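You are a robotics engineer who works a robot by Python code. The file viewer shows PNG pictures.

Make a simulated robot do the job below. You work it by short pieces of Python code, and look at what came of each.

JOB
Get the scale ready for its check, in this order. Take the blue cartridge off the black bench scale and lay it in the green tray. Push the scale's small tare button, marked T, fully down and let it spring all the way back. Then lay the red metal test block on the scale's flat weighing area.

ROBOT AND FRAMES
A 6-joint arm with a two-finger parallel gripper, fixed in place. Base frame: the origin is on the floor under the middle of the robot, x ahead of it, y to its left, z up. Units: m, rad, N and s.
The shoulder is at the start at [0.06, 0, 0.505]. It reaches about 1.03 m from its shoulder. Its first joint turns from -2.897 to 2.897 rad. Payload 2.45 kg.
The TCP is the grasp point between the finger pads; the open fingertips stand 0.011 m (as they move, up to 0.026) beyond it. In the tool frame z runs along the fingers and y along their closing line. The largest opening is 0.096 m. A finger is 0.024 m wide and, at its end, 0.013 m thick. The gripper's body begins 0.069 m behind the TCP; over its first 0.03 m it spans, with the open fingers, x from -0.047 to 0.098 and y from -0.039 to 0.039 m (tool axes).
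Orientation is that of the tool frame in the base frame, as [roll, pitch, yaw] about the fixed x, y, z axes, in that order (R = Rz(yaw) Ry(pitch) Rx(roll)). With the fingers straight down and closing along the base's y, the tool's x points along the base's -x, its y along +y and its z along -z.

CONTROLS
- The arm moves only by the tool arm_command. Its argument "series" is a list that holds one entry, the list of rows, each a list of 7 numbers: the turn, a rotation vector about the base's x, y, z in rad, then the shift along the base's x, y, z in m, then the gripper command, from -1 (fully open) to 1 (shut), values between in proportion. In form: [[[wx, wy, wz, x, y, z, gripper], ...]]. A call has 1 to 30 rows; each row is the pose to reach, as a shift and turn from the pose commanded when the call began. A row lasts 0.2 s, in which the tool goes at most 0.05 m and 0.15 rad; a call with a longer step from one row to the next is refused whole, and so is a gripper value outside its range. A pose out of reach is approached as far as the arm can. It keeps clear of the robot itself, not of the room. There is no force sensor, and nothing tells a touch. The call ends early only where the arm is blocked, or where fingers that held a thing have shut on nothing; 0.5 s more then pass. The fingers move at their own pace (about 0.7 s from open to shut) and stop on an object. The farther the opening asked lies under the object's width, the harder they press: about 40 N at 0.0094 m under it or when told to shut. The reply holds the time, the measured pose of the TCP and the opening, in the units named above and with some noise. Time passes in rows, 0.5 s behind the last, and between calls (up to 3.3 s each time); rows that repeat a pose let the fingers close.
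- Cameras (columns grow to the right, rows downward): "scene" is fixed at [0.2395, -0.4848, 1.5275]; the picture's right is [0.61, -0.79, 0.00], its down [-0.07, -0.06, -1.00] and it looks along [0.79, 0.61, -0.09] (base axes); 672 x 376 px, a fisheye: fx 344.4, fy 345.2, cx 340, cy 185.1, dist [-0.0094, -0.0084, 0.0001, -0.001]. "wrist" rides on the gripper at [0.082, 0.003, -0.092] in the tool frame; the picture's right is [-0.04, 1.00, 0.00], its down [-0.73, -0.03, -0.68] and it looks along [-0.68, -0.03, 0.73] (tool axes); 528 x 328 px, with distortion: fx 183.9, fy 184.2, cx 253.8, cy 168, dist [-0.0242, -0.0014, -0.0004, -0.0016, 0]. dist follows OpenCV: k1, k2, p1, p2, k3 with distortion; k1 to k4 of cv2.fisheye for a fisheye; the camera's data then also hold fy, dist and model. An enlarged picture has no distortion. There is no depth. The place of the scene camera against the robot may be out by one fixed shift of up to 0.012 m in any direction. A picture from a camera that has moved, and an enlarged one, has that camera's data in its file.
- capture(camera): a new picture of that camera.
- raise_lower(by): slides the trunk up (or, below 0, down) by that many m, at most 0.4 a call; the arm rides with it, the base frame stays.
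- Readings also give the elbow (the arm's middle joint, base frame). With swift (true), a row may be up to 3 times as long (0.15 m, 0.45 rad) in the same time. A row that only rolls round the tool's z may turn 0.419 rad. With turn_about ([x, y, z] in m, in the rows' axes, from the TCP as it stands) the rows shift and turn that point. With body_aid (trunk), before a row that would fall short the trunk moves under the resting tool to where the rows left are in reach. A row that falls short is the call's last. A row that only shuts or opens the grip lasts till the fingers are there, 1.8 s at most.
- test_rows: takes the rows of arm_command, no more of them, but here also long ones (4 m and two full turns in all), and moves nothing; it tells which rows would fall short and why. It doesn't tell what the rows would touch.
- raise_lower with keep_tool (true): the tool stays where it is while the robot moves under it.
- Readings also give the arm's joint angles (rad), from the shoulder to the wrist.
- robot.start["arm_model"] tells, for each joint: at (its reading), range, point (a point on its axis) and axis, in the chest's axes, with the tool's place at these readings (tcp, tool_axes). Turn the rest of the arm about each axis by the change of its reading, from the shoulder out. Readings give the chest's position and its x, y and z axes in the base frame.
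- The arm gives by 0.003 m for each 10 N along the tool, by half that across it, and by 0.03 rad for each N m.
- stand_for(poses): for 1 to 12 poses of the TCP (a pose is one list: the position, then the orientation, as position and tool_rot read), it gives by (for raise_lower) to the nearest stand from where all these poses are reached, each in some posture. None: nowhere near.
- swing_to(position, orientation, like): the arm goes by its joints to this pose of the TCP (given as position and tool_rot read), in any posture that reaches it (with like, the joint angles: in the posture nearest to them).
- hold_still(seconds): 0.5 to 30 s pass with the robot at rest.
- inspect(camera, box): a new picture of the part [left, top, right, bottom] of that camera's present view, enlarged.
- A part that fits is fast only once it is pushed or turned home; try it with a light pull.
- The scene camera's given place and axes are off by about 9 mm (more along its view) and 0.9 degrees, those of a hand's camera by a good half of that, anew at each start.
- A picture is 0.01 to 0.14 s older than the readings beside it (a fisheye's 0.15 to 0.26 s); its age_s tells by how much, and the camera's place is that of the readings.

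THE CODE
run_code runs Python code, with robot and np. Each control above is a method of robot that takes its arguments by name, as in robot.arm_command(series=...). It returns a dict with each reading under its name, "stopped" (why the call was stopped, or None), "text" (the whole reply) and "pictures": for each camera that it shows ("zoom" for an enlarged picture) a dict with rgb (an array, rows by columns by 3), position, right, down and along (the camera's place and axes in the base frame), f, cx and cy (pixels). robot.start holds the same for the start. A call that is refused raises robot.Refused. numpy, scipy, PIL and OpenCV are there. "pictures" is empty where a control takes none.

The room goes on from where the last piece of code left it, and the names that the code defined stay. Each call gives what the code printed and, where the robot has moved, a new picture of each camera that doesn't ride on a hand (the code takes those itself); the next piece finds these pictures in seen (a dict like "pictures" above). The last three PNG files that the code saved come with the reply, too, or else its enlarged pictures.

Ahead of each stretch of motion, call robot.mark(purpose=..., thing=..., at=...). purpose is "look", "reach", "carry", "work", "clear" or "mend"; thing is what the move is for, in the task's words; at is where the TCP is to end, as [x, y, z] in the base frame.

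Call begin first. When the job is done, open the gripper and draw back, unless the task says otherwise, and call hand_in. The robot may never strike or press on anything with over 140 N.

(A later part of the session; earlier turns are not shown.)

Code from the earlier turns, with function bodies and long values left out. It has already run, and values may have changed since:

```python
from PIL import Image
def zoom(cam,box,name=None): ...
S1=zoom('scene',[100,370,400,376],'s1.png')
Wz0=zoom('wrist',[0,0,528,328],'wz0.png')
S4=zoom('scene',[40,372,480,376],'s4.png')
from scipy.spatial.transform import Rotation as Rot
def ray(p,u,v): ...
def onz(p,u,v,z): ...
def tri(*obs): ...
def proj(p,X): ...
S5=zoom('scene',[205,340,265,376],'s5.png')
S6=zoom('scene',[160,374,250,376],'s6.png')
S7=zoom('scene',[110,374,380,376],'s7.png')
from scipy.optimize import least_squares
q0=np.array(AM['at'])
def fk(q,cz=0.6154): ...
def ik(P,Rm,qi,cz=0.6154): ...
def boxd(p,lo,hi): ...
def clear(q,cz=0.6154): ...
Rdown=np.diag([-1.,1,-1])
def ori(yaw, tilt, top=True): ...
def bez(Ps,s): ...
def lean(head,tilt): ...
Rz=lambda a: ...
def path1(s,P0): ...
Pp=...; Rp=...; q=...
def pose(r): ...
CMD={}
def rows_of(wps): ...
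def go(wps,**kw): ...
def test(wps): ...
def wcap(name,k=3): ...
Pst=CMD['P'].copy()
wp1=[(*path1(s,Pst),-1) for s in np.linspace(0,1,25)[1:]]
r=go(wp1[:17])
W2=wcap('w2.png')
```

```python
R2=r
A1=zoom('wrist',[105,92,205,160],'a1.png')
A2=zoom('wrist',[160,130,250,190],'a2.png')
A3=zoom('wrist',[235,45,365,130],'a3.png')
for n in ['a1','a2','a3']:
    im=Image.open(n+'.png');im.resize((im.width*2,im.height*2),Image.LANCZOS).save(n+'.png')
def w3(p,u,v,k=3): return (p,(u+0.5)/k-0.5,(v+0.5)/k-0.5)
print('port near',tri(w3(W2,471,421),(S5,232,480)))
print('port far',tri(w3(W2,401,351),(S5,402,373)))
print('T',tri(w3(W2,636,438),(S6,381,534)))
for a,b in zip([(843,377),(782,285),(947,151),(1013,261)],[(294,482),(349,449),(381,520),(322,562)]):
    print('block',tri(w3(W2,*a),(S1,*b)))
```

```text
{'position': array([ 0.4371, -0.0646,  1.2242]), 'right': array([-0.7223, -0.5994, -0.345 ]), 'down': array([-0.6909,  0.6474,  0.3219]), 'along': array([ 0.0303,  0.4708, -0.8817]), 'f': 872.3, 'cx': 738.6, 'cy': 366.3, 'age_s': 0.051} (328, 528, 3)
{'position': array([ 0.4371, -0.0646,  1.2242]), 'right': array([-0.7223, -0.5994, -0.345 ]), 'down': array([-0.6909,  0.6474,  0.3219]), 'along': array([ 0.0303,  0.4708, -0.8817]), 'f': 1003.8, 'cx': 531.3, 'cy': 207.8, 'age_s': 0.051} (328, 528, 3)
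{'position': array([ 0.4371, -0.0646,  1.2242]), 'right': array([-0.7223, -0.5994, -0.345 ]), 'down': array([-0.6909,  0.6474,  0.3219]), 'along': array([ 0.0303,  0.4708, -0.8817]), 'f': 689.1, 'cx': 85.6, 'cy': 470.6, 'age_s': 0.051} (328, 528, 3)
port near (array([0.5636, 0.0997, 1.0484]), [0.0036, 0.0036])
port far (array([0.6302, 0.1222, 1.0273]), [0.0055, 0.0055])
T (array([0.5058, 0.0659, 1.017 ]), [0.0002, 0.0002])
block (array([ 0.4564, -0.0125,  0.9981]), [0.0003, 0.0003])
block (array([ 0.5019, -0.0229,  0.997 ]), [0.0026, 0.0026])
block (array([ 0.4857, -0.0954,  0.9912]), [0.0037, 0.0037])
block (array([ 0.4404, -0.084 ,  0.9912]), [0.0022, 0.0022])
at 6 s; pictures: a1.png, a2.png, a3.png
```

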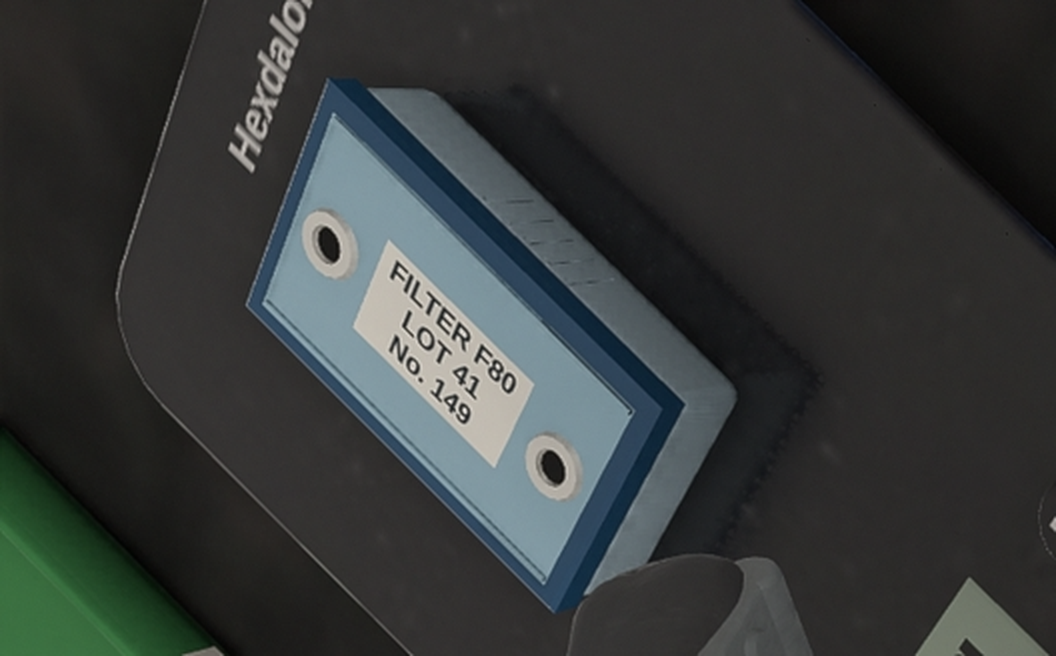

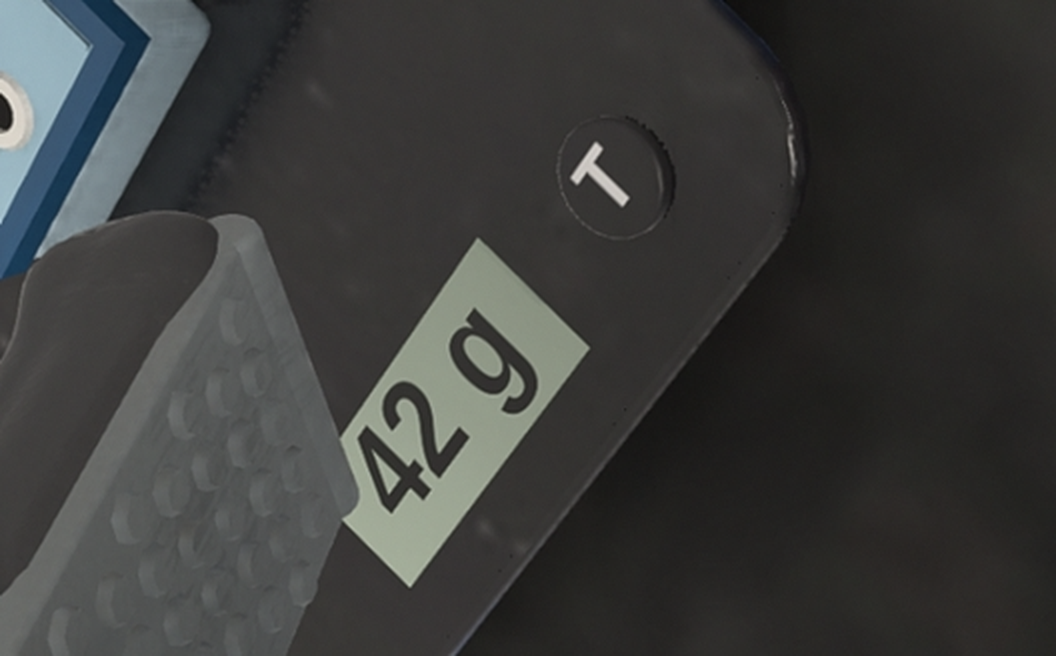

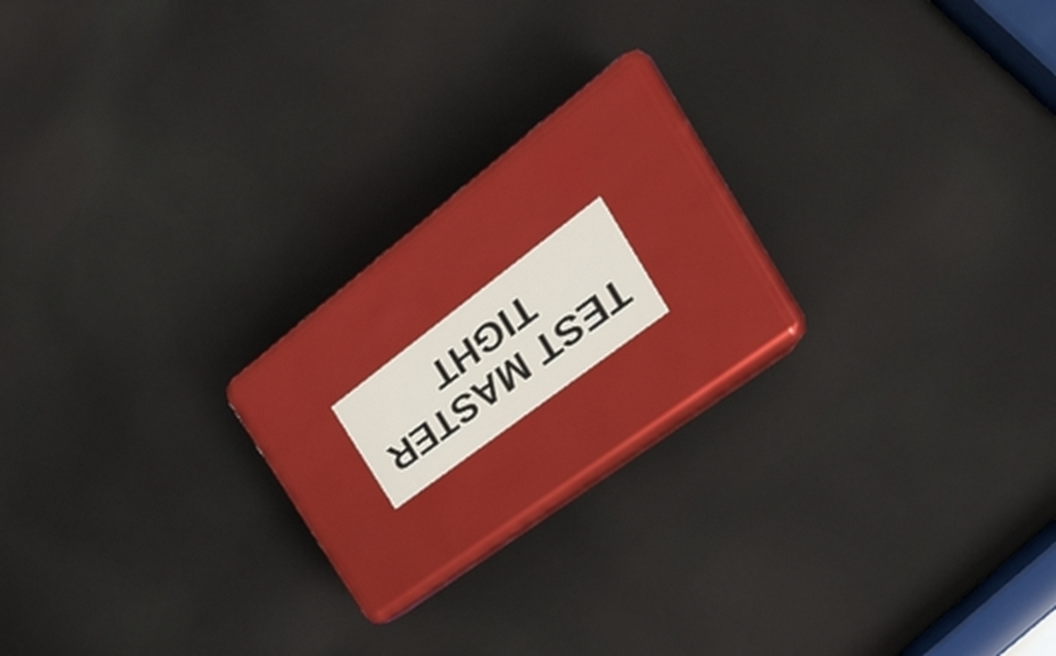

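```python
r=go(wp1[17:]);R3=r
W3=wcap('w3.png')
print({k:v for k,v in W3.items() if k!='rgb'})
S9=zoom('scene',[130,340,330,376],'s9.png')
```

```text
time: 7.6
position: [0.5534, 0.1466, 1.0996]
tool_rot: [3.137, -0.615, -0.001]
finger_gap: 0.096
joint angles: [-0.382, 0.178, 0.0, 0.747, -0.222, 1.637, -2.838]
elbow: [0.1639, 0.0437, 1.0191]
joints allow a turn about the tool's z of: [5.76, -0.175]
trunk travel left (down, up): [-0.15, 0.0]
chest position: [0.0001, 0.0001, 0.6155]
chest axes: [[1.0, 0.0, 0.0001], [0.0, 1.0, -0.0001], [-0.0001, 0.0001, 1.0]]
err [-0.0016 -0.0004 -0.0004] [-0.0038 -0.0041 -0.0036]
{'position': array([0.5698, 0.1431, 1.2203]), 'right': array([-0.0359, -0.9992, -0.0199]), 'down': array([-0.9908,  0.033 ,  0.1313]), 'along': array([-0.1305,  0.0245, -0.9911]), 'f': 183.9, 'cx': 253.8, 'cy': 168.0, 'fy': 184.2, 'dist': array([-0.0242, -0.0014, -0.0004, -0.0016,  0.    ]), 'model': 'radial', 'age_s': 0.042}
{'position': array([ 0.2395, -0.4848,  1.5275]), 'right': array([ 0.6142, -0.7891,  0.    ]), 'down': array([-0.0729, -0.0567, -0.9957]), 'along': array([ 0.7858,  0.6116, -0.0923]), 'f': 859.5, 'cx': 698.7, 'cy': -188.7, 'age_s': 0.215} (672, 672, 3)
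at 8 s; pictures: scene, w3.png, s9.png
```

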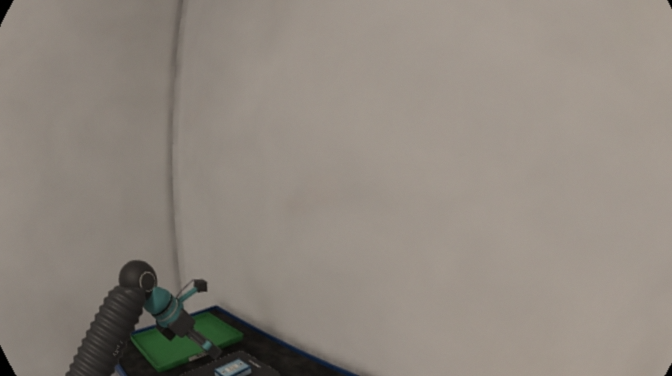

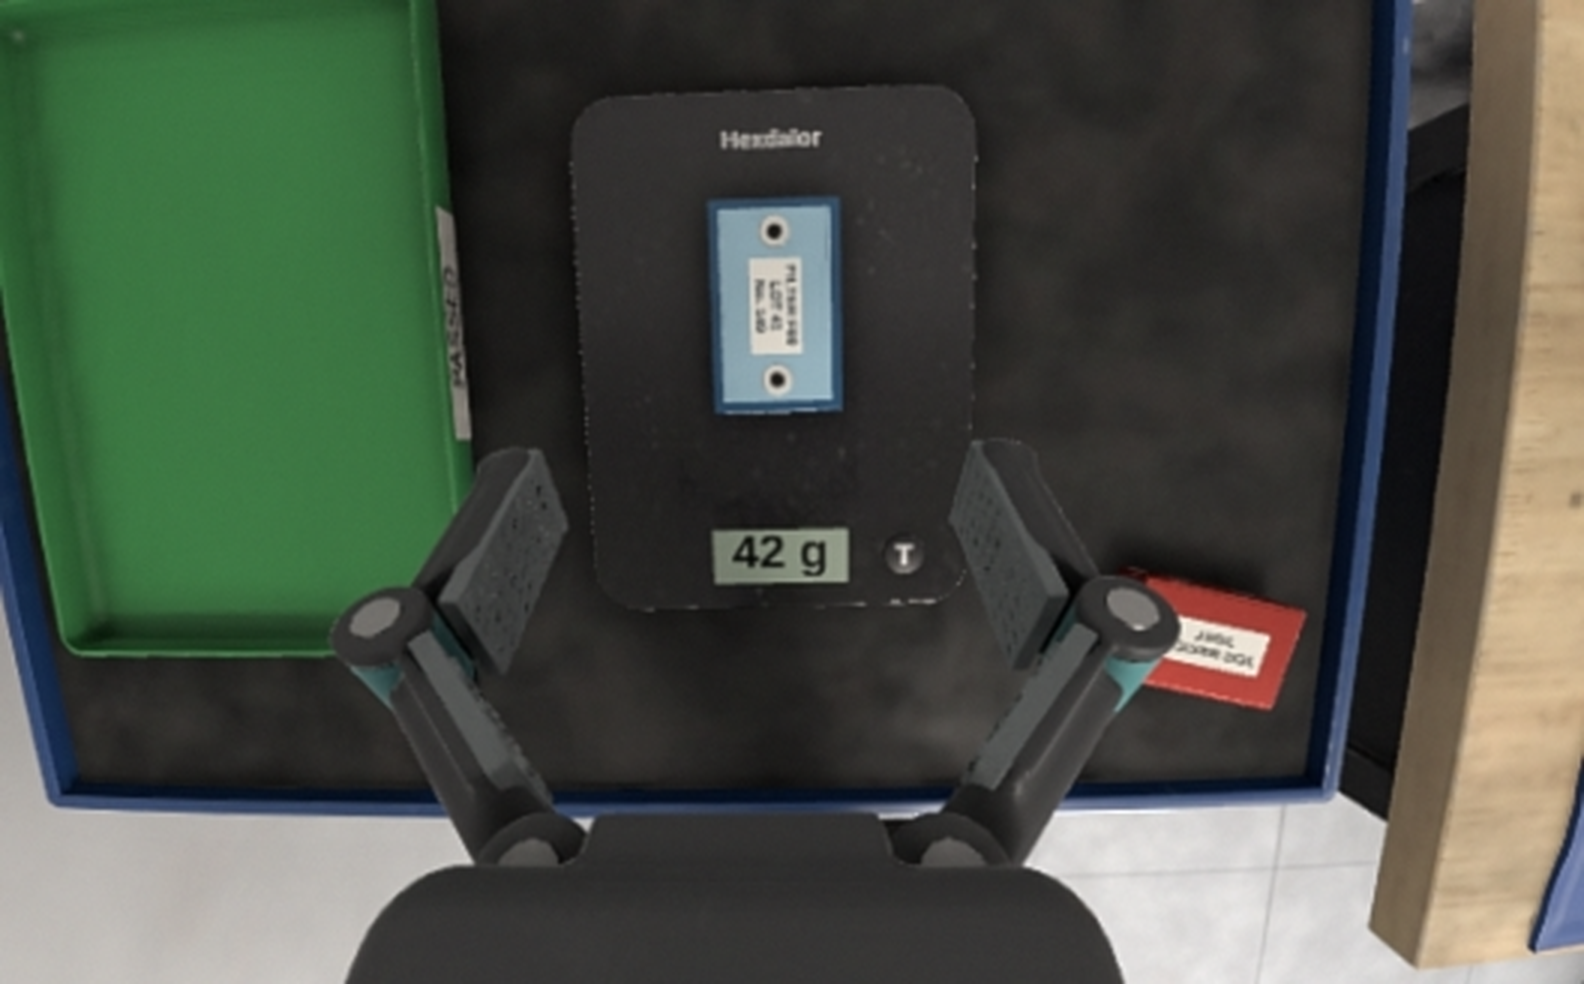

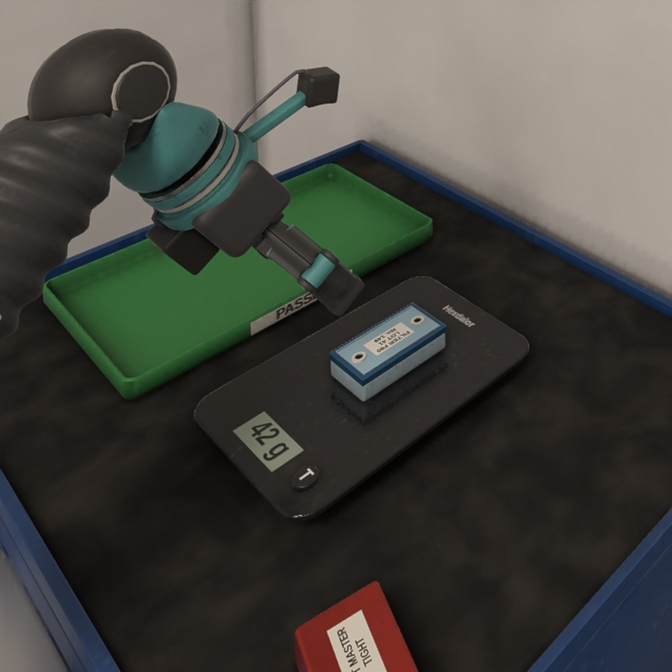

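```python
def zoom2(cam,box,name):
    p=robot.inspect(camera=cam,box=box)['pictures']['zoom']
    im=Image.fromarray(p['rgb']);im.resize((im.width*2,im.height*2),Image.LANCZOS).save(name)
    return p
B1=zoom2('wrist',[200,60,320,142],'b1.png')
B2=zoom2('wrist',[232,160,322,210],'b2.png')
B3=zoom2('wrist',[365,185,455,245],'b3.png')
```

```text
at 8 s; pictures: b1.png, b2.png, b3.png
```

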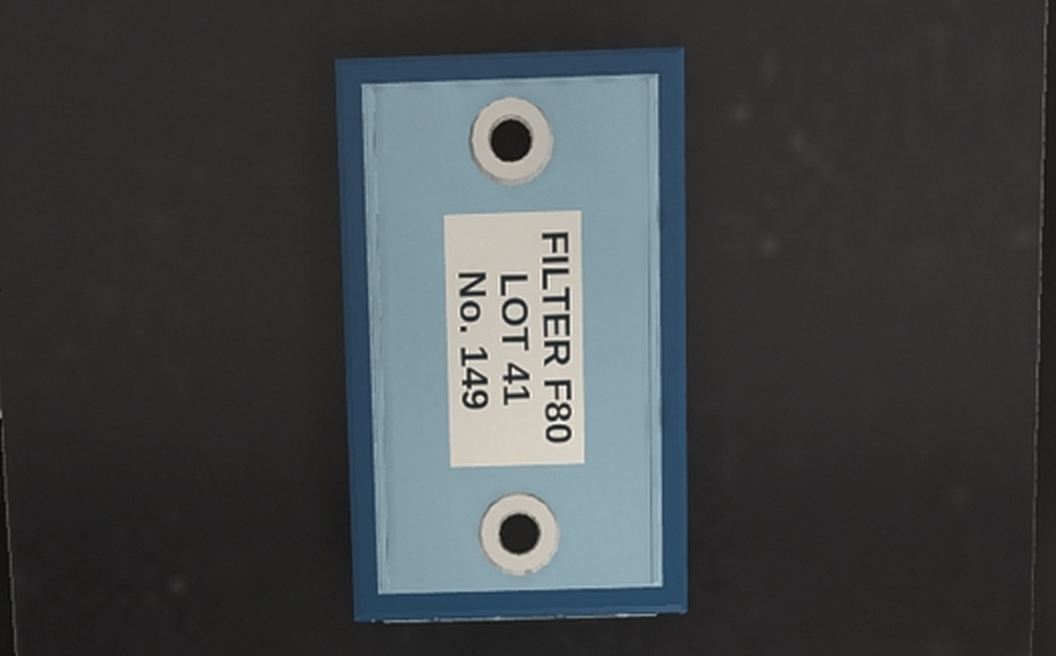

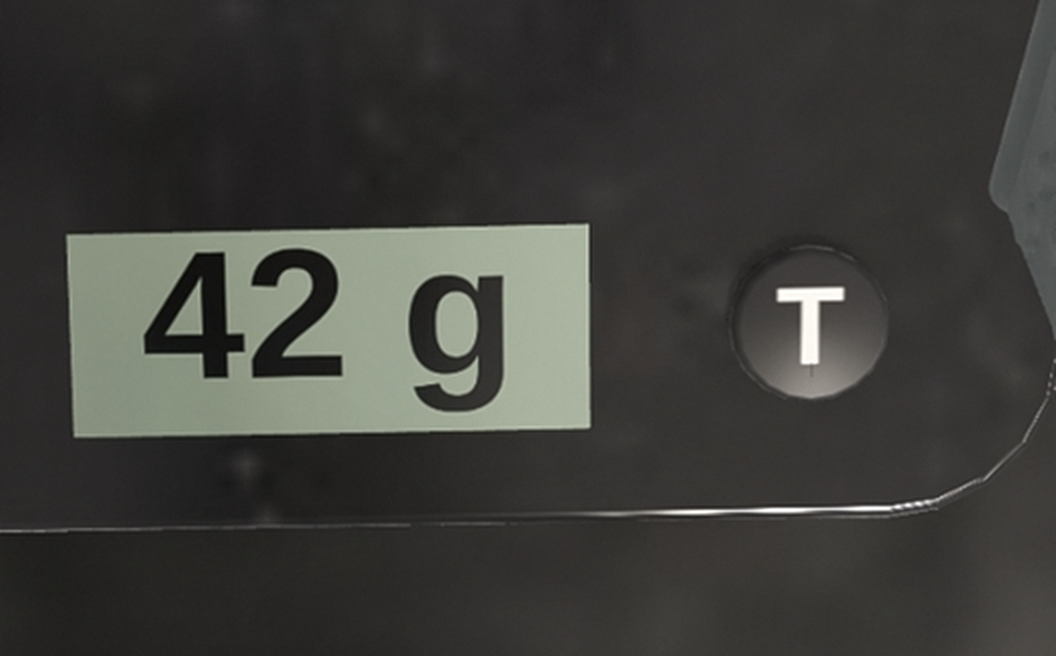

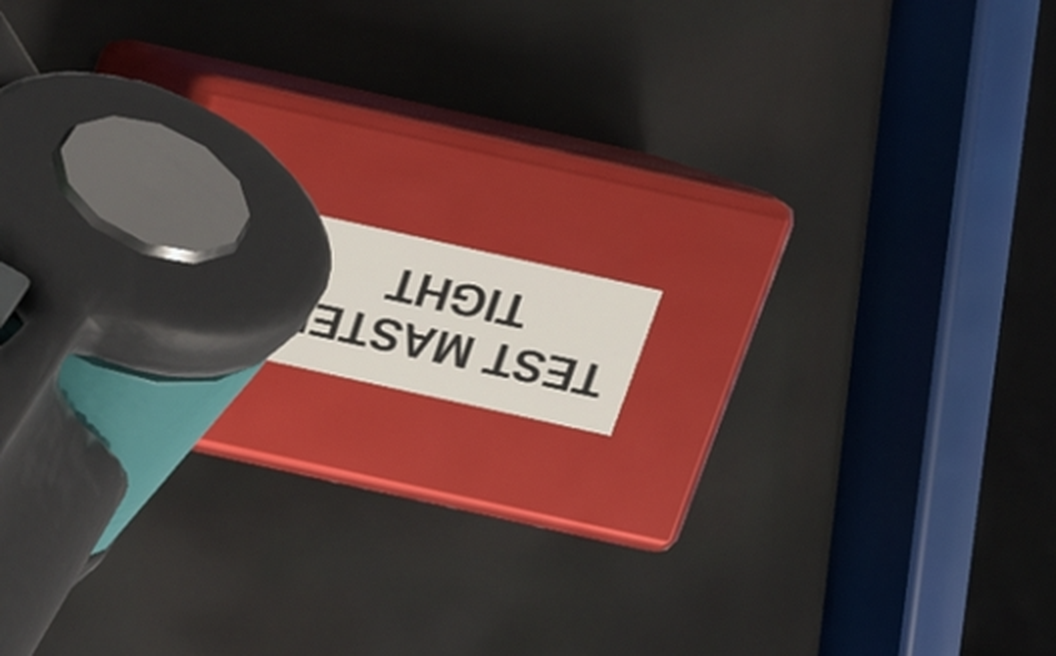

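```python
h=lambda p,u,v:(p,(u+0.5)/2-0.5,(v+0.5)/2-0.5)
OBS={
'cFL':[h(B1,335,59),h(A1,247,305),(S5,388,321)],
'cFR':[h(B1,684,47),h(A1,329,79),(S5,489,390)],
'cNR':[h(B1,686,611),h(A1,661,397),(S5,244,549)],
'cNL':[h(B1,355,620),h(A1,553,612),(S5,144,468)],
'pF':[h(B1,511,140),h(A1,327,244),(S5,402,373)],
'pN':[h(B1,519.5,534),h(A1,553,467),(S5,232,480)],
'lFL':[h(B1,444,215),h(A1,353,329),(S5,357,379)],
'lFR':[h(B1,581,210),h(A1,388,240),(S5,393,406)],
'lNR':[h(B1,584,462),h(A1,535,380),(S5,281,476)],
'lNL':[h(B1,451,467),h(A1,495,467),(S5,246,446)],
'dFL':[h(B2,67,235),(S6,292,397)],
'dFR':[h(B2,589,224),h(A2,479,238),(S6,377,480)],
'dNR':[h(B2,590,428),h(A2,589,348),(S6,307,527)],
'dNL':[h(B2,74,437),h(A2,410,587),(S6,223,439)],
'Tb':[h(B2,810,364),h(A2,626,204),(S6,369,544)],
'Tt':[h(B2,811,288),h(A2,584,161),(S6,392,527)],
'bFR':[h(B3,662,291),h(A3,601,196),(S7,361,538)],
'bNR':[h(B3,611,436),h(A3,669,311),(S7,336,556)],
'bFL':[h(A3,331,407),(S7,338,486)],
'bNL':[h(A3,395,509),(S7,315,502)],
'kNR':[w3(W2,1238,253),w3(W3,1337,797),(S4,338,526)],
'kNL':[w3(W3,48,803),(S4,192,274)],
'kFL':[w3(W2,181,533),(S4,373,201)],
}
def camR(p): return np.array([p['right'],p['down'],p['along']]).T
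isS=lambda p:abs(p['position'][2]-1.5275)<1e-3
key=lambda p:tuple(np.round(p['position'],3))
def corr(p,x):
    d=x[6:12] if isS(p) else x[:6]
    R=camR(p);R2=R@Rot.from_rotvec(d[3:]).as_matrix()
    o=dict(p);o['position']=p['position']+R@d[:3];o['right'],o['down'],o['along']=R2.T
    return o
P3,Rt3=pose(R3)
Wtool=dict(W3);Wtool['position']=Rt3.T@(W3['position']-P3)
for k in ['right','down','along']: Wtool[k]=Rt3.T@W3[k]
print(Wtool['position'],camR(Wtool).T)
FING=[((540,450),(1,-1)),((568,523),(-1,-1)),((972,441),(1,1)),((950,516),(-1,1))]
def BA(usefing=True):
    names=list(OBS);X0=np.array([tri(*OBS[n])[0] for n in names])
    groups={g:[i for i,n in enumerate(names) if n[0]==g] for g in 'cpldTbk'}
    pre=[(i,p,camR(p).T@ray(p,u,v)[1],(2.5 if n[0]=='k' else 1)*np.hypot(0.8/p['f'],0.0007)) for i,n in enumerate(names) for p,u,v in OBS[n]]
    def f(x):
        X=x[14:].reshape(-1,3);res=[x[:3]/0.0035,x[3:6]/0.006,x[6:9]/0.009,x[9:12]/0.01,[(x[12]-0.011)/0.001,(x[13]-0.0105)/0.001]]
        for i,p,d,sg in pre:
            c=corr(p,x);v=camR(c).T@(X[i]-c['position']);v/=np.linalg.norm(v)
            res.append((v-d)/sg)
        for g,ii in groups.items():
            if ii: res.append((X[ii,2]-X[ii,2].mean())/0.0002)
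        if usefing:
            c=corr(Wtool,x)
            for (u,v),(sx,sy) in FING:
                o,d=ray(*w3(c,u,v));w=np.array([sx*x[12],sy*0.048,x[13]])-o
                res.append((w/np.linalg.norm(w)-d)/0.006)
        return np.concatenate(res)
    s=least_squares(f,np.r_[np.zeros(12),0.011,0.011,X0.ravel()],x_scale=0.005)
    cov=np.linalg.inv(s.jac.T@s.jac);sd=np.sqrt(np.diag(cov))
    print('cost',s.cost,'n',len(s.fun),'\n',s.x[:14],'\n',sd[:14])
    PTS=dict(zip(names,s.x[14:].reshape(-1,3)))
    for n,e in zip(names,sd[14:].reshape(-1,3)): print(n,PTS[n],e)
    return s.x[:14],PTS
CX,PTS=BA(False)
CX,PTS=BA(True)
```

```text
[ 0.083   0.0039 -0.0891] [[-0.04    0.9992  0.0007]
 [-0.7335 -0.0289 -0.6791]
 [-0.6784 -0.0277  0.7341]]
cost 21.292394587297203 n 229 
 [ 0.002  -0.0027 -0.0026  0.0038 -0.0014 -0.0097 -0.0058  0.0088 -0.0027
 -0.0044  0.0141 -0.0034  0.011   0.0105] 
 [0.0014 0.0027 0.0029 0.0038 0.0031 0.0042 0.0048 0.0054 0.0045 0.0048
 0.0045 0.0052 0.001  0.001 ]
cFL [0.6619 0.1643 0.9997] [0.003  0.0012 0.0033]
cFR [0.6617 0.114  0.9997] [0.003  0.0013 0.0033]
cNR [0.5822 0.1138 0.9997] [0.0025 0.0011 0.0033]
cNL [0.5818 0.1644 0.9998] [0.0025 0.0009 0.0033]
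pF [0.6495 0.1391 1.0011] [0.0029 0.0012 0.0033]
pN [0.5937 0.1391 1.001 ] [0.0026 0.001  0.0033]
lFL [0.6396 0.1491 1.0004] [0.0029 0.0012 0.0033]
lFR [0.6396 0.1292 1.0005] [0.0029 0.0012 0.0033]
lNR [0.6039 0.1292 1.0004] [0.0026 0.0011 0.0033]
lNL [0.6038 0.149  1.0004] [0.0026 0.001  0.0033]
dFL [0.53   0.1692 0.9799] [0.0022 0.0007 0.0033]
dFR [0.5298 0.1095 0.9799] [0.0023 0.0009 0.0033]
dNR [0.506  0.1095 0.9799] [0.0021 0.0008 0.0033]
dNL [0.5061 0.1693 0.9799] [0.0021 0.0006 0.0033]
Tb [0.5136 0.0849 0.9825] [0.0022 0.001  0.0033]
Tt [0.5223 0.0848 0.9825] [0.0022 0.001  0.0033]
bFR [ 0.4766 -0.0827  0.9834] [0.0023 0.0018 0.0034]
bNR [ 0.4573 -0.0779  0.9834] [0.0023 0.0018 0.0034]
bFL [ 0.4887 -0.0341  0.9834] [0.0023 0.0016 0.0034]
bNL [ 0.4694 -0.0294  0.9834] [0.0022 0.0015 0.0034]
kNR [ 0.3853 -0.1376  0.9723] [0.0031 0.0032 0.0052]
kNL [0.3858 0.538  0.9723] [0.0054 0.0102 0.0052]
kFL [0.8353 0.5276 0.9723] [0.0119 0.0162 0.0052]
cost 22.175388484463 n 241 
 [ 0.0011 -0.0013 -0.0009  0.0044  0.0006 -0.0097 -0.0086  0.0112  0.0014
 -0.0051  0.0135 -0.0036  0.0114  0.0105] 
 [0.0006 0.0009 0.0013 0.0035 0.002  0.0025 0.0035 0.0048 0.0026 0.0047
 0.0031 0.005  0.0005 0.001 ]
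cFL [0.6597 0.1646 0.9999] [0.0011 0.0006 0.0014]
cFR [0.6596 0.1147 0.9999] [0.0011 0.0006 0.0013]
cNR [0.5807 0.1145 0.9999] [0.0008 0.0005 0.0013]
cNL [0.5803 0.1647 0.9999] [0.0008 0.0005 0.0013]
pF [0.6475 0.1396 1.0012] [0.001  0.0006 0.0014]
pN [0.592  0.1396 1.0012] [0.0009 0.0005 0.0014]
lFL [0.6377 0.1496 1.0006] [0.001  0.0006 0.0014]
lFR [0.6377 0.1298 1.0007] [0.001  0.0006 0.0013]
lNR [0.6023 0.1298 1.0006] [0.0009 0.0005 0.0013]
lNL [0.6021 0.1495 1.0006] [0.0009 0.0005 0.0014]
dFL [0.5289 0.1695 0.9802] [0.0007 0.0004 0.0013]
dFR [0.5287 0.1102 0.9802] [0.0008 0.0004 0.0013]
dNR [0.505  0.1103 0.9803] [0.0007 0.0004 0.0013]
dNL [0.5051 0.1696 0.9802] [0.0007 0.0004 0.0013]
Tb [0.5126 0.0858 0.9828] [0.0008 0.0005 0.0013]
Tt [0.5213 0.0857 0.9828] [0.0008 0.0005 0.0013]
bFR [ 0.4759 -0.0807  0.9838] [0.0009 0.0008 0.0014]
bNR [ 0.4567 -0.076   0.9838] [0.0009 0.0008 0.0014]
bFL [ 0.4879 -0.0324  0.9838] [0.0009 0.0007 0.0014]
bNL [ 0.4687 -0.0278  0.9838] [0.0008 0.0007 0.0014]
kNR [ 0.3851 -0.1355  0.9728] [0.0024 0.0026 0.0041]
kNL [0.3857 0.5348 0.9728] [0.0051 0.0096 0.0041]
kFL [0.8311 0.5244 0.9728] [0.0108 0.0157 0.0041]
at 8 s; pictures: none, as the robot has not moved
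```

```python
C=lambda p:corr(p,CX)
def ctri(*obs): return tri(*[(C(p),u,v) for p,u,v in obs])
def conz(o,z): return onz(C(o[0]),o[1],o[2],z)
def zat(o,xy):
    a,d=ray(C(o[0]),o[1],o[2]);t=((np.array(xy[:2])-a[:2])@d[:2])/(d[:2]@d[:2]);return a+t*d
bc=[conz(h(A3,*q),0.983) for q in [(222,392),(642,42),(811,334),(375,632)]]
print('block',bc,np.mean(bc,0),np.linalg.norm(bc[0]-bc[1]),np.linalg.norm(bc[1]-bc[2]))
print('block bottom',zat((S7,323,612),bc[2]),zat((S7,386,567),bc[1]),zat(h(B3,107,38),bc[0]))
print('mat corner',ctri(w3(W2,1190,266),w3(W3,1305,775)))
print('tray label',ctri(w3(W3,436,207),(S6,481,89),w3(W2,349,481)),ctri(w3(W3,452,209),(S6,482,113)),ctri(w3(W3,457,439),(S6,262,207)),ctri(w3(W3,471,438),(S6,263,233)))
print('tray',[conz((S1,*q),0.975) for q in [(128,254),(320,174),(386,211),(183,319)]],conz(w3(W3,66,655),0.975))
print('scale',[conz(w3(W3,*q),0.98) for q in [(570,98),(977,83),(968,602),(596,611)]])
B4=zoom2('wrist',[0,130,170,230],'b4.png')
B5=zoom2('wrist',[100,60,200,160],'b5.png')
S10=zoom('scene',[125,325,215,376],'s10.png')
```

```text
block [array([ 0.5045, -0.0219,  0.983 ]), array([ 0.486 , -0.0983,  0.983 ]), array([ 0.439 , -0.0863,  0.983 ]), array([ 0.4574, -0.0105,  0.983 ])] [ 0.4717 -0.0543  0.983 ] 0.07861140689229007 0.048531129366557006
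block bottom [ 0.4408 -0.0873  0.9644] [ 0.4855 -0.098   0.963 ] [ 0.5048 -0.0221  0.9636]
mat corner (array([ 0.3919, -0.1269,  0.9627]), [0.0004, 0.0004])
tray label (array([0.6716, 0.283 , 0.9779]), [0.0005, 0.0004, 0.0009]) (array([0.6738, 0.284 , 0.9651]), [0.0016, 0.0016]) (array([0.5727, 0.2837, 0.9771]), [0.0004, 0.0004]) (array([0.5729, 0.2839, 0.9652]), [0.0006, 0.0006])
tray [array([0.4775, 0.5035, 0.975 ]), array([0.7767, 0.4997, 0.975 ]), array([0.7776, 0.2968, 0.975 ]), array([0.4768, 0.2966, 0.975 ])] [0.4721 0.4991 0.975 ]
scale [array([0.7107, 0.2222, 0.98  ]), array([0.7106, 0.0559, 0.98  ]), array([0.4944, 0.0564, 0.98  ]), array([0.4937, 0.2248, 0.98  ])]
{'position': array([ 0.2395, -0.4848,  1.5275]), 'right': array([ 0.6142, -0.7891,  0.    ]), 'down': array([-0.0729, -0.0567, -0.9957]), 'along': array([ 0.7858,  0.6116, -0.0923]), 'f': 1542.7, 'cx': 1296.9, 'cy': -587.7, 'age_s': 0.215} (672, 672, 3)
at 8 s; pictures: b4.png, b5.png, s10.png
```

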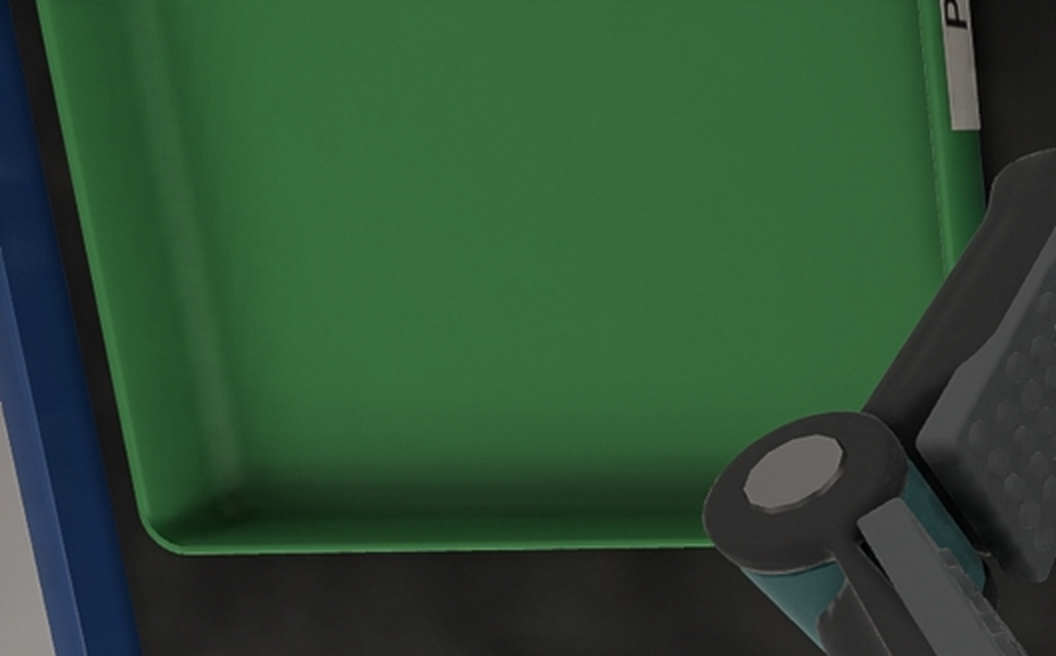

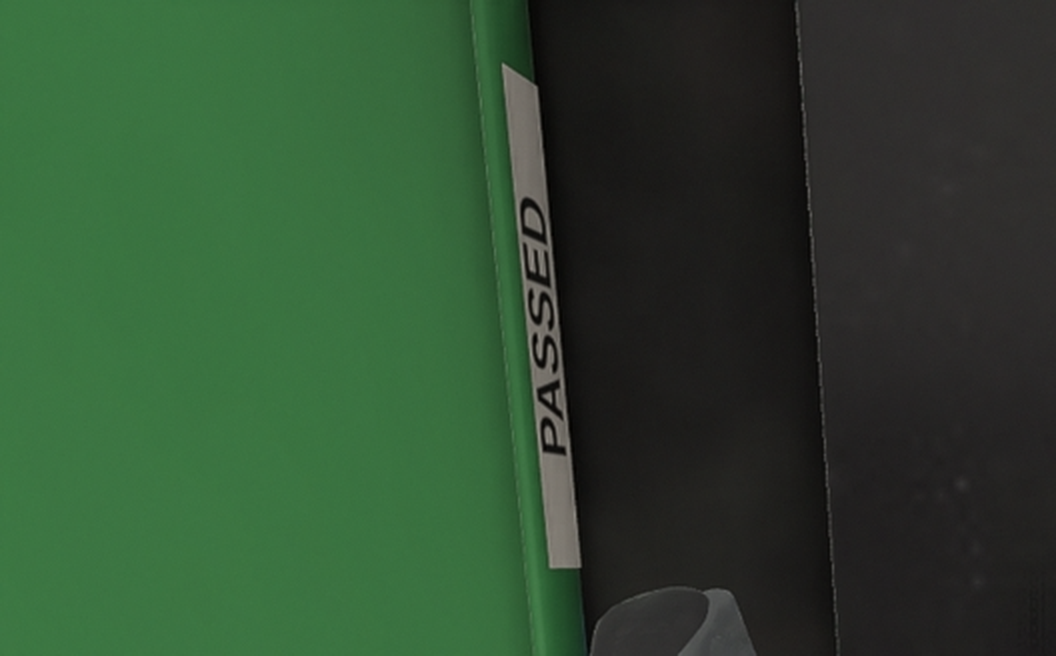

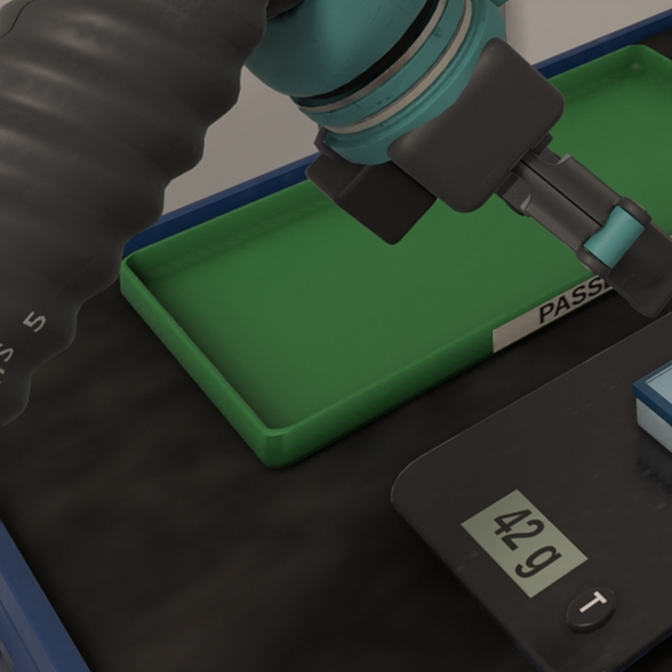

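```python
G=lambda gap:1-2*gap/0.096
ease=lambda t:t*t*(3-2*t)
Rg=ori(0,35)
Pg=np.array([0.614,0.1398,1.0085])
robot.mark(purpose='reach',thing='blue cartridge',at=Pg.tolist())
P0=CMD['P'].copy()
wp=[(bez([P0,[0.592,0.140,1.05],Pg],ease(t)),Rg,G(0.096-0.02*min(1,1.5*t))) for t in np.linspace(0,1,8)[1:]]
r=go(wp);R4=r
W4=wcap('w4.png')
S11=zoom('scene',[195,345,275,376],'s11.png')
C1=zoom2('wrist',[170,90,340,210],'c1.png')
```

```text
time: 9.5
position: [0.6146, 0.1398, 1.0079]
tool_rot: [3.14, -0.61, -0.002]
finger_gap: 0.0752
joint angles: [-0.316, 0.152, 0.0, 1.066, -0.185, 1.34, -2.834]
elbow: [0.1564, 0.0344, 1.0203]
joints allow a turn about the tool's z of: [5.76, -0.175]
trunk travel left (down, up): [-0.15, 0.0]
chest position: [0.0002, 0.0002, 0.6155]
chest axes: [[1.0, 0.0, -0.0001], [0.0, 1.0, -0.0001], [0.0001, 0.0001, 1.0]]
err [ 0.0006  0.     -0.0006] [-0.0013  0.0009 -0.0029]
{'position': array([ 0.2395, -0.4848,  1.5275]), 'right': array([ 0.6142, -0.7891,  0.    ]), 'down': array([-0.0729, -0.0567, -0.9957]), 'along': array([ 0.7858,  0.6116, -0.0923]), 'f': 2218.4, 'cx': 1130.8, 'cy': -970.5, 'age_s': 0.19} (672, 672, 3)
at 10 s; pictures: scene, w4.png, s11.png, c1.png
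```

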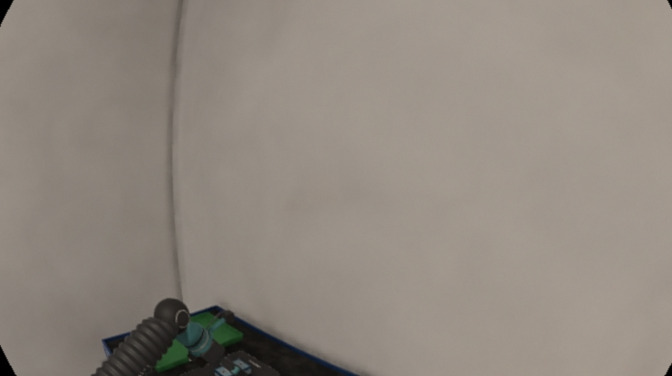

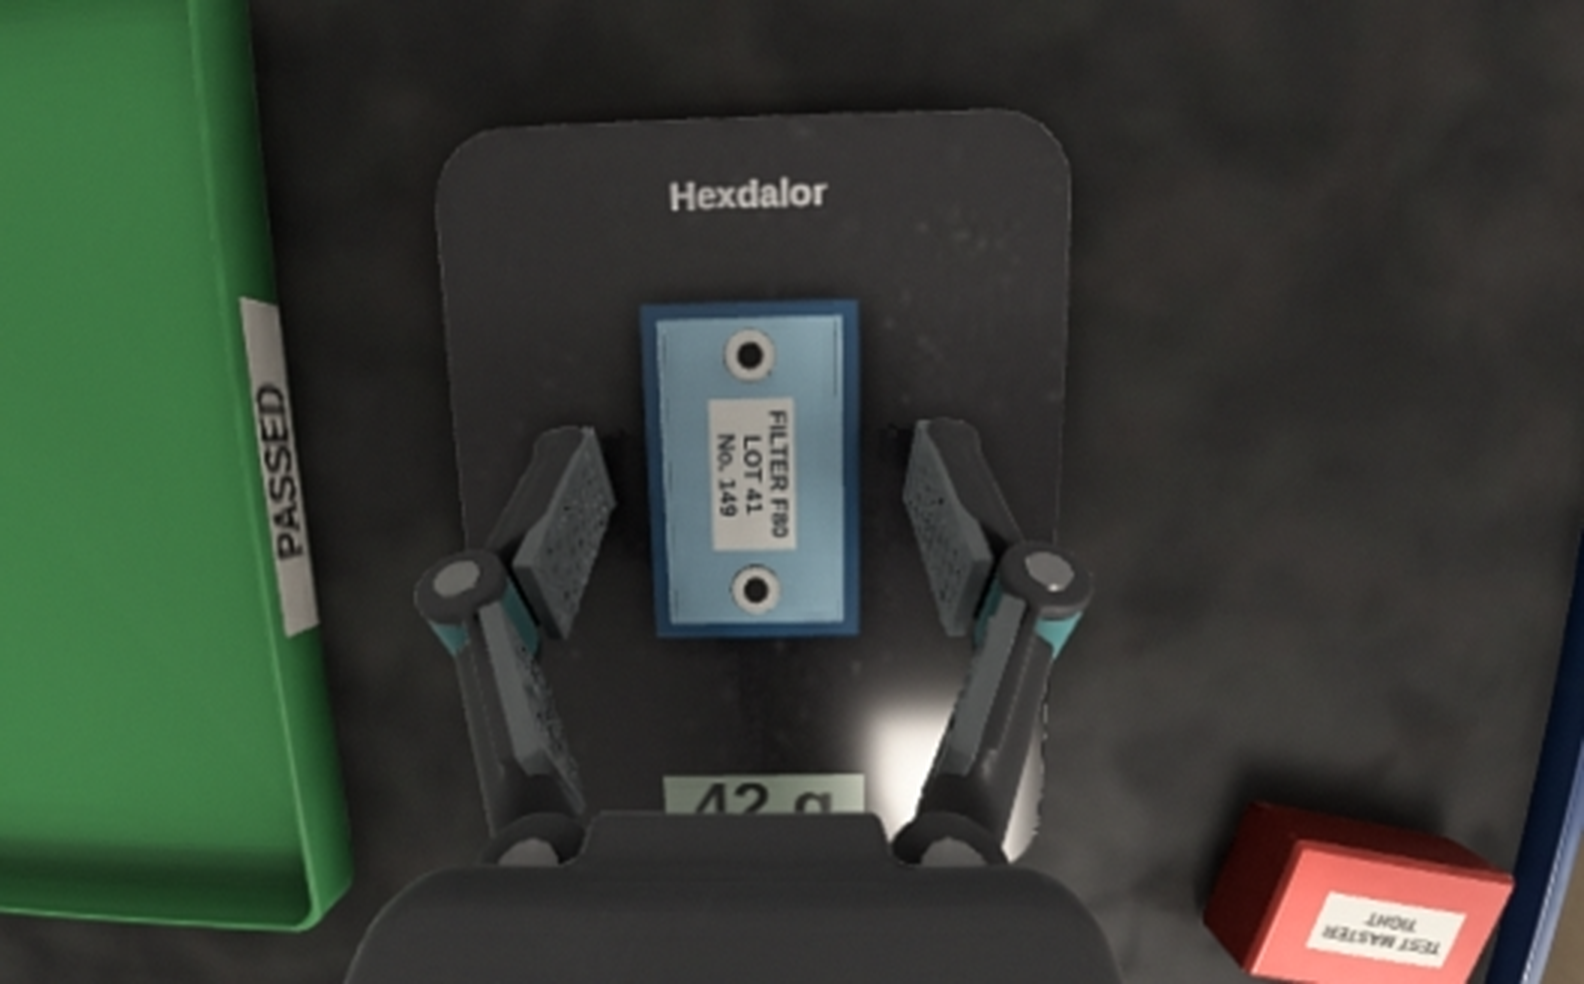

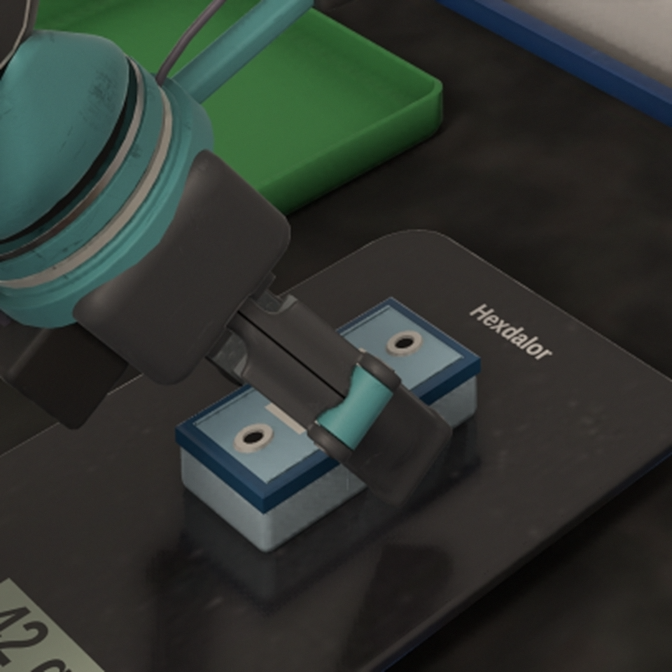

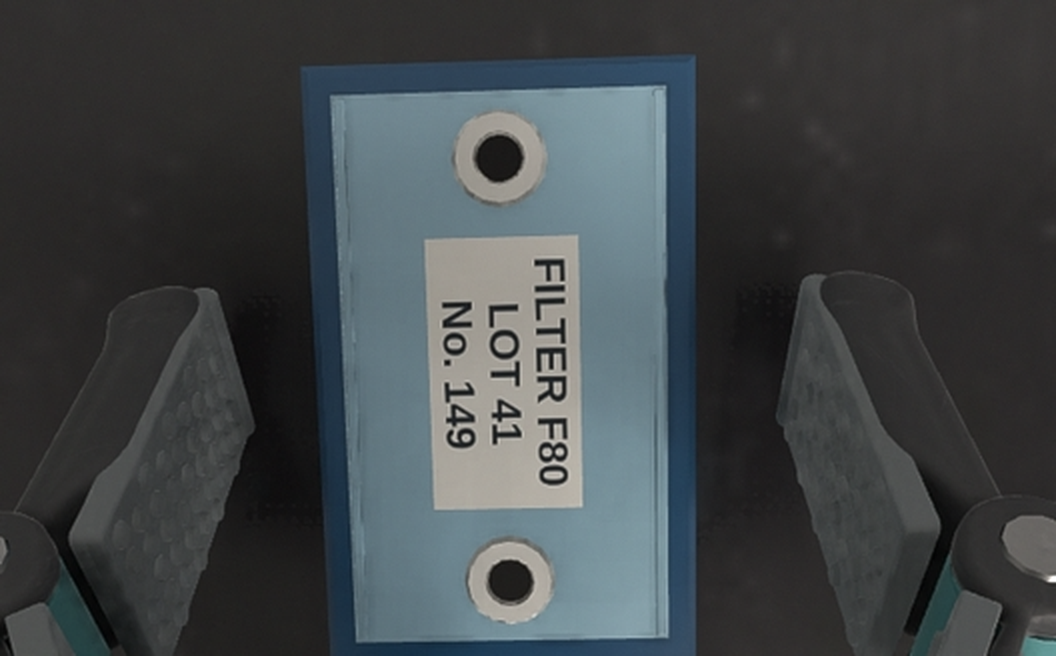

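```python
for n,q in {'cFL':(301,66),'cFR':(695,55),'pF':(499,158),'pN':(510.5,581),'lFL':(425,239),'lFR':(578,235),'lNR':(582,506),'lNL':(434,510)}.items(): OBS[n].append(h(C1,*q))
for n,q in {'dFL':(663,776),'dFR':(864,773),'bFL':(1331,893),'bFR':(1466,913),'bNR':(1440,968),'bNL':(1304,948)}.items(): OBS[n].append(w3(W4,*q))
CX,PTS=BA(True)
r=go([(Pg,Rg,G(0.043))]);R5=r
S12=zoom('scene',[195,345,275,376],'s12.png')
C2=zoom2('wrist',[170,90,340,210],'c2.png')
Pt=np.array([0.566,0.372,0.9955])
def path2(s):
    return bez([Pg,Pg+[-0.004,0.0,0.075],[0.585,0.26,1.05],Pt+[0,0.0,0.07],Pt],s),ori(18*ease(min(1,max(0,(s-0.1)/0.75))),35)
q=np.array(r['joint angles']);Pp=Pg
wp2=[(*path2(ease(t)),G(0.043)) for t in np.linspace(0,1,17)[1:]]
for P,R,g in wp2:
    q,e=ik(P,R,q);print(P,q,round(e,4),clear(q),round(np.linalg.norm(P-Pp),3));Pp=P
t=test(wp2)
```

```text
cost 33.49139384927857 n 283 
 [ 0.0017 -0.0016 -0.0022  0.0051 -0.0033 -0.0168 -0.0045  0.0127 -0.001
  0.0014  0.0078 -0.0047  0.0116  0.0108] 
 [0.0006 0.0008 0.0012 0.0014 0.0014 0.0017 0.0033 0.0047 0.0023 0.0044
 0.0028 0.0049 0.0005 0.001 ]
cFL [0.6602 0.1657 1.0016] [0.0007 0.0005 0.0012]
cFR [0.6604 0.1159 1.0016] [0.0007 0.0005 0.0012]
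cNR [0.5814 0.115  1.0015] [0.0007 0.0004 0.0012]
cNL [0.5807 0.1652 1.0016] [0.0007 0.0004 0.0012]
pF [0.6482 0.1407 1.0027] [0.0007 0.0005 0.0012]
pN [0.5929 0.1403 1.0026] [0.0006 0.0004 0.0012]
lFL [0.6383 0.1505 1.0023] [0.0007 0.0005 0.0012]
lFR [0.6384 0.1308 1.0023] [0.0007 0.0005 0.0012]
lNR [0.6031 0.1306 1.0022] [0.0006 0.0004 0.0012]
lNL [0.6028 0.1503 1.0022] [0.0006 0.0004 0.0012]
dFL [0.5293 0.1699 0.9812] [0.0006 0.0004 0.0012]
dFR [0.5296 0.1105 0.9811] [0.0006 0.0004 0.0012]
dNR [0.5058 0.1104 0.9812] [0.0006 0.0003 0.0012]
dNL [0.5055 0.1698 0.9812] [0.0006 0.0003 0.0012]
Tb [0.5136 0.086  0.9836] [0.0006 0.0004 0.0012]
Tt [0.5222 0.0859 0.9836] [0.0006 0.0004 0.0012]
bFR [ 0.4776 -0.0814  0.9834] [0.0007 0.0005 0.0013]
bNR [ 0.4583 -0.0767  0.9834] [0.0007 0.0005 0.0013]
bFL [ 0.4894 -0.0327  0.9834] [0.0007 0.0005 0.0013]
bNL [ 0.47   -0.0281  0.9834] [0.0007 0.0005 0.0013]
kNR [ 0.3869 -0.1367  0.9726] [0.0024 0.0025 0.0041]
kNL [0.3828 0.5382 0.9726] [0.005  0.0097 0.0041]
kFL [0.8357 0.5358 0.9726] [0.0109 0.0158 0.0041]
time: 10.8
position: [0.6146, 0.1401, 1.0078]
tool_rot: [3.14, -0.61, -0.002]
finger_gap: 0.0498
joint angles: [-0.318, 0.152, 0.0, 1.066, -0.187, 1.34, -2.834]
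elbow: [0.1564, 0.0344, 1.0203]
joints allow a turn about the tool's z of: [5.76, -0.175]
trunk travel left (down, up): [-0.15, 0.0]
chest position: [0.0002, 0.0002, 0.6155]
chest axes: [[1.0, 0.0, 0.0], [0.0, 1.0, -0.0001], [0.0, 0.0001, 1.0]]
err [ 0.0006  0.0003 -0.0007] [-0.0013  0.0009 -0.0029]
{'position': array([ 0.2395, -0.4848,  1.5275]), 'right': array([ 0.6142, -0.7891,  0.    ]), 'down': array([-0.0729, -0.0567, -0.9957]), 'along': array([ 0.7858,  0.6116, -0.0923]), 'f': 2218.4, 'cx': 1130.8, 'cy': -970.5, 'age_s': 0.217} (672, 672, 3)
[0.6138 0.1399 1.0118] [-0.3167  0.1555  0.      1.0544 -0.1842  1.3483 -2.838 ] 0.0 [0.2389 0.2073 0.1561] 0.003
[0.6131 0.1411 1.0202] [-0.3198  0.1672  0.      1.0143 -0.1848  1.3767 -2.8405] 0.0 [0.2349 0.2028 0.1589] 0.009
[0.6115 0.1455 1.0311] [-0.3303  0.185   0.      0.9582 -0.1894  1.4161 -2.8381] 0.0 [0.229  0.1961 0.162 ] 0.012
[0.6088 0.1555 1.0417] [-0.3518  0.2067  0.      0.8963 -0.1974  1.4584 -2.8312] 0.0 [0.2218 0.1883 0.1639] 0.015
[0.6048 0.1723 1.0501] [-0.3843  0.2292  0.      0.8388 -0.2032  1.4948 -2.8279] 0.0 [0.2147 0.1809 0.1648] 0.019
[0.5996 0.196  1.0553] [-0.4272  0.2515  0.      0.7901 -0.2058  1.5215 -2.8288] 0.0 [0.2084 0.1744 0.1644] 0.025
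[0.5935 0.2252 1.0572] [-0.4773  0.2744  0.      0.75   -0.205   1.5382 -2.8333] 0.0 [0.2026 0.1687 0.163 ] 0.03
[0.5871 0.2574 1.0562] [-0.5301  0.299   0.      0.716  -0.202   1.5464 -2.8396] 0.0 [0.1968 0.1632 0.1603] 0.033
[0.581  0.2894 1.0527] [-0.5806  0.3243  0.      0.6886 -0.1989  1.5476 -2.8448] 0.0 [0.1912 0.1581 0.1566] 0.033
[0.5756 0.3181 1.0469] [-0.6248  0.346   0.      0.6737 -0.1981  1.5407 -2.8447] 0.0 [0.1871 0.1545 0.1528] 0.03
[0.5714 0.3411 1.0387] [-0.6604  0.3586  0.      0.6801 -0.2018  1.5231 -2.8355] 0.0 [0.1859 0.1538 0.1497] 0.025
[0.5686 0.3572 1.0286] [-0.6868  0.359   0.      0.7116 -0.211   1.4948 -2.8152] 0.0 [0.1879 0.1565 0.1477] 0.019
[0.5669 0.3666 1.0174] [-0.7032  0.3486  0.      0.7627 -0.2207  1.4581 -2.7922] 0.0 [0.1926 0.1617 0.1462] 0.015
[0.5662 0.3708 1.0066] [-0.7104  0.3328  0.      0.8195 -0.2258  1.4196 -2.7767] 0.0 [0.1981 0.1677 0.1447] 0.012
[0.566  0.3719 0.9986] [-0.7123  0.3192  0.      0.8638 -0.228   1.39   -2.7679] 0.0 [0.2025 0.1724 0.1432] 0.008
[0.566  0.372  0.9955] [-0.7125  0.3139  0.      0.8809 -0.2286  1.3787 -2.7651] 0.0 [0.2042 0.1742 0.1424] 0.003
every row is in reach
at 11 s; pictures: scene, s12.png, c2.png
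```

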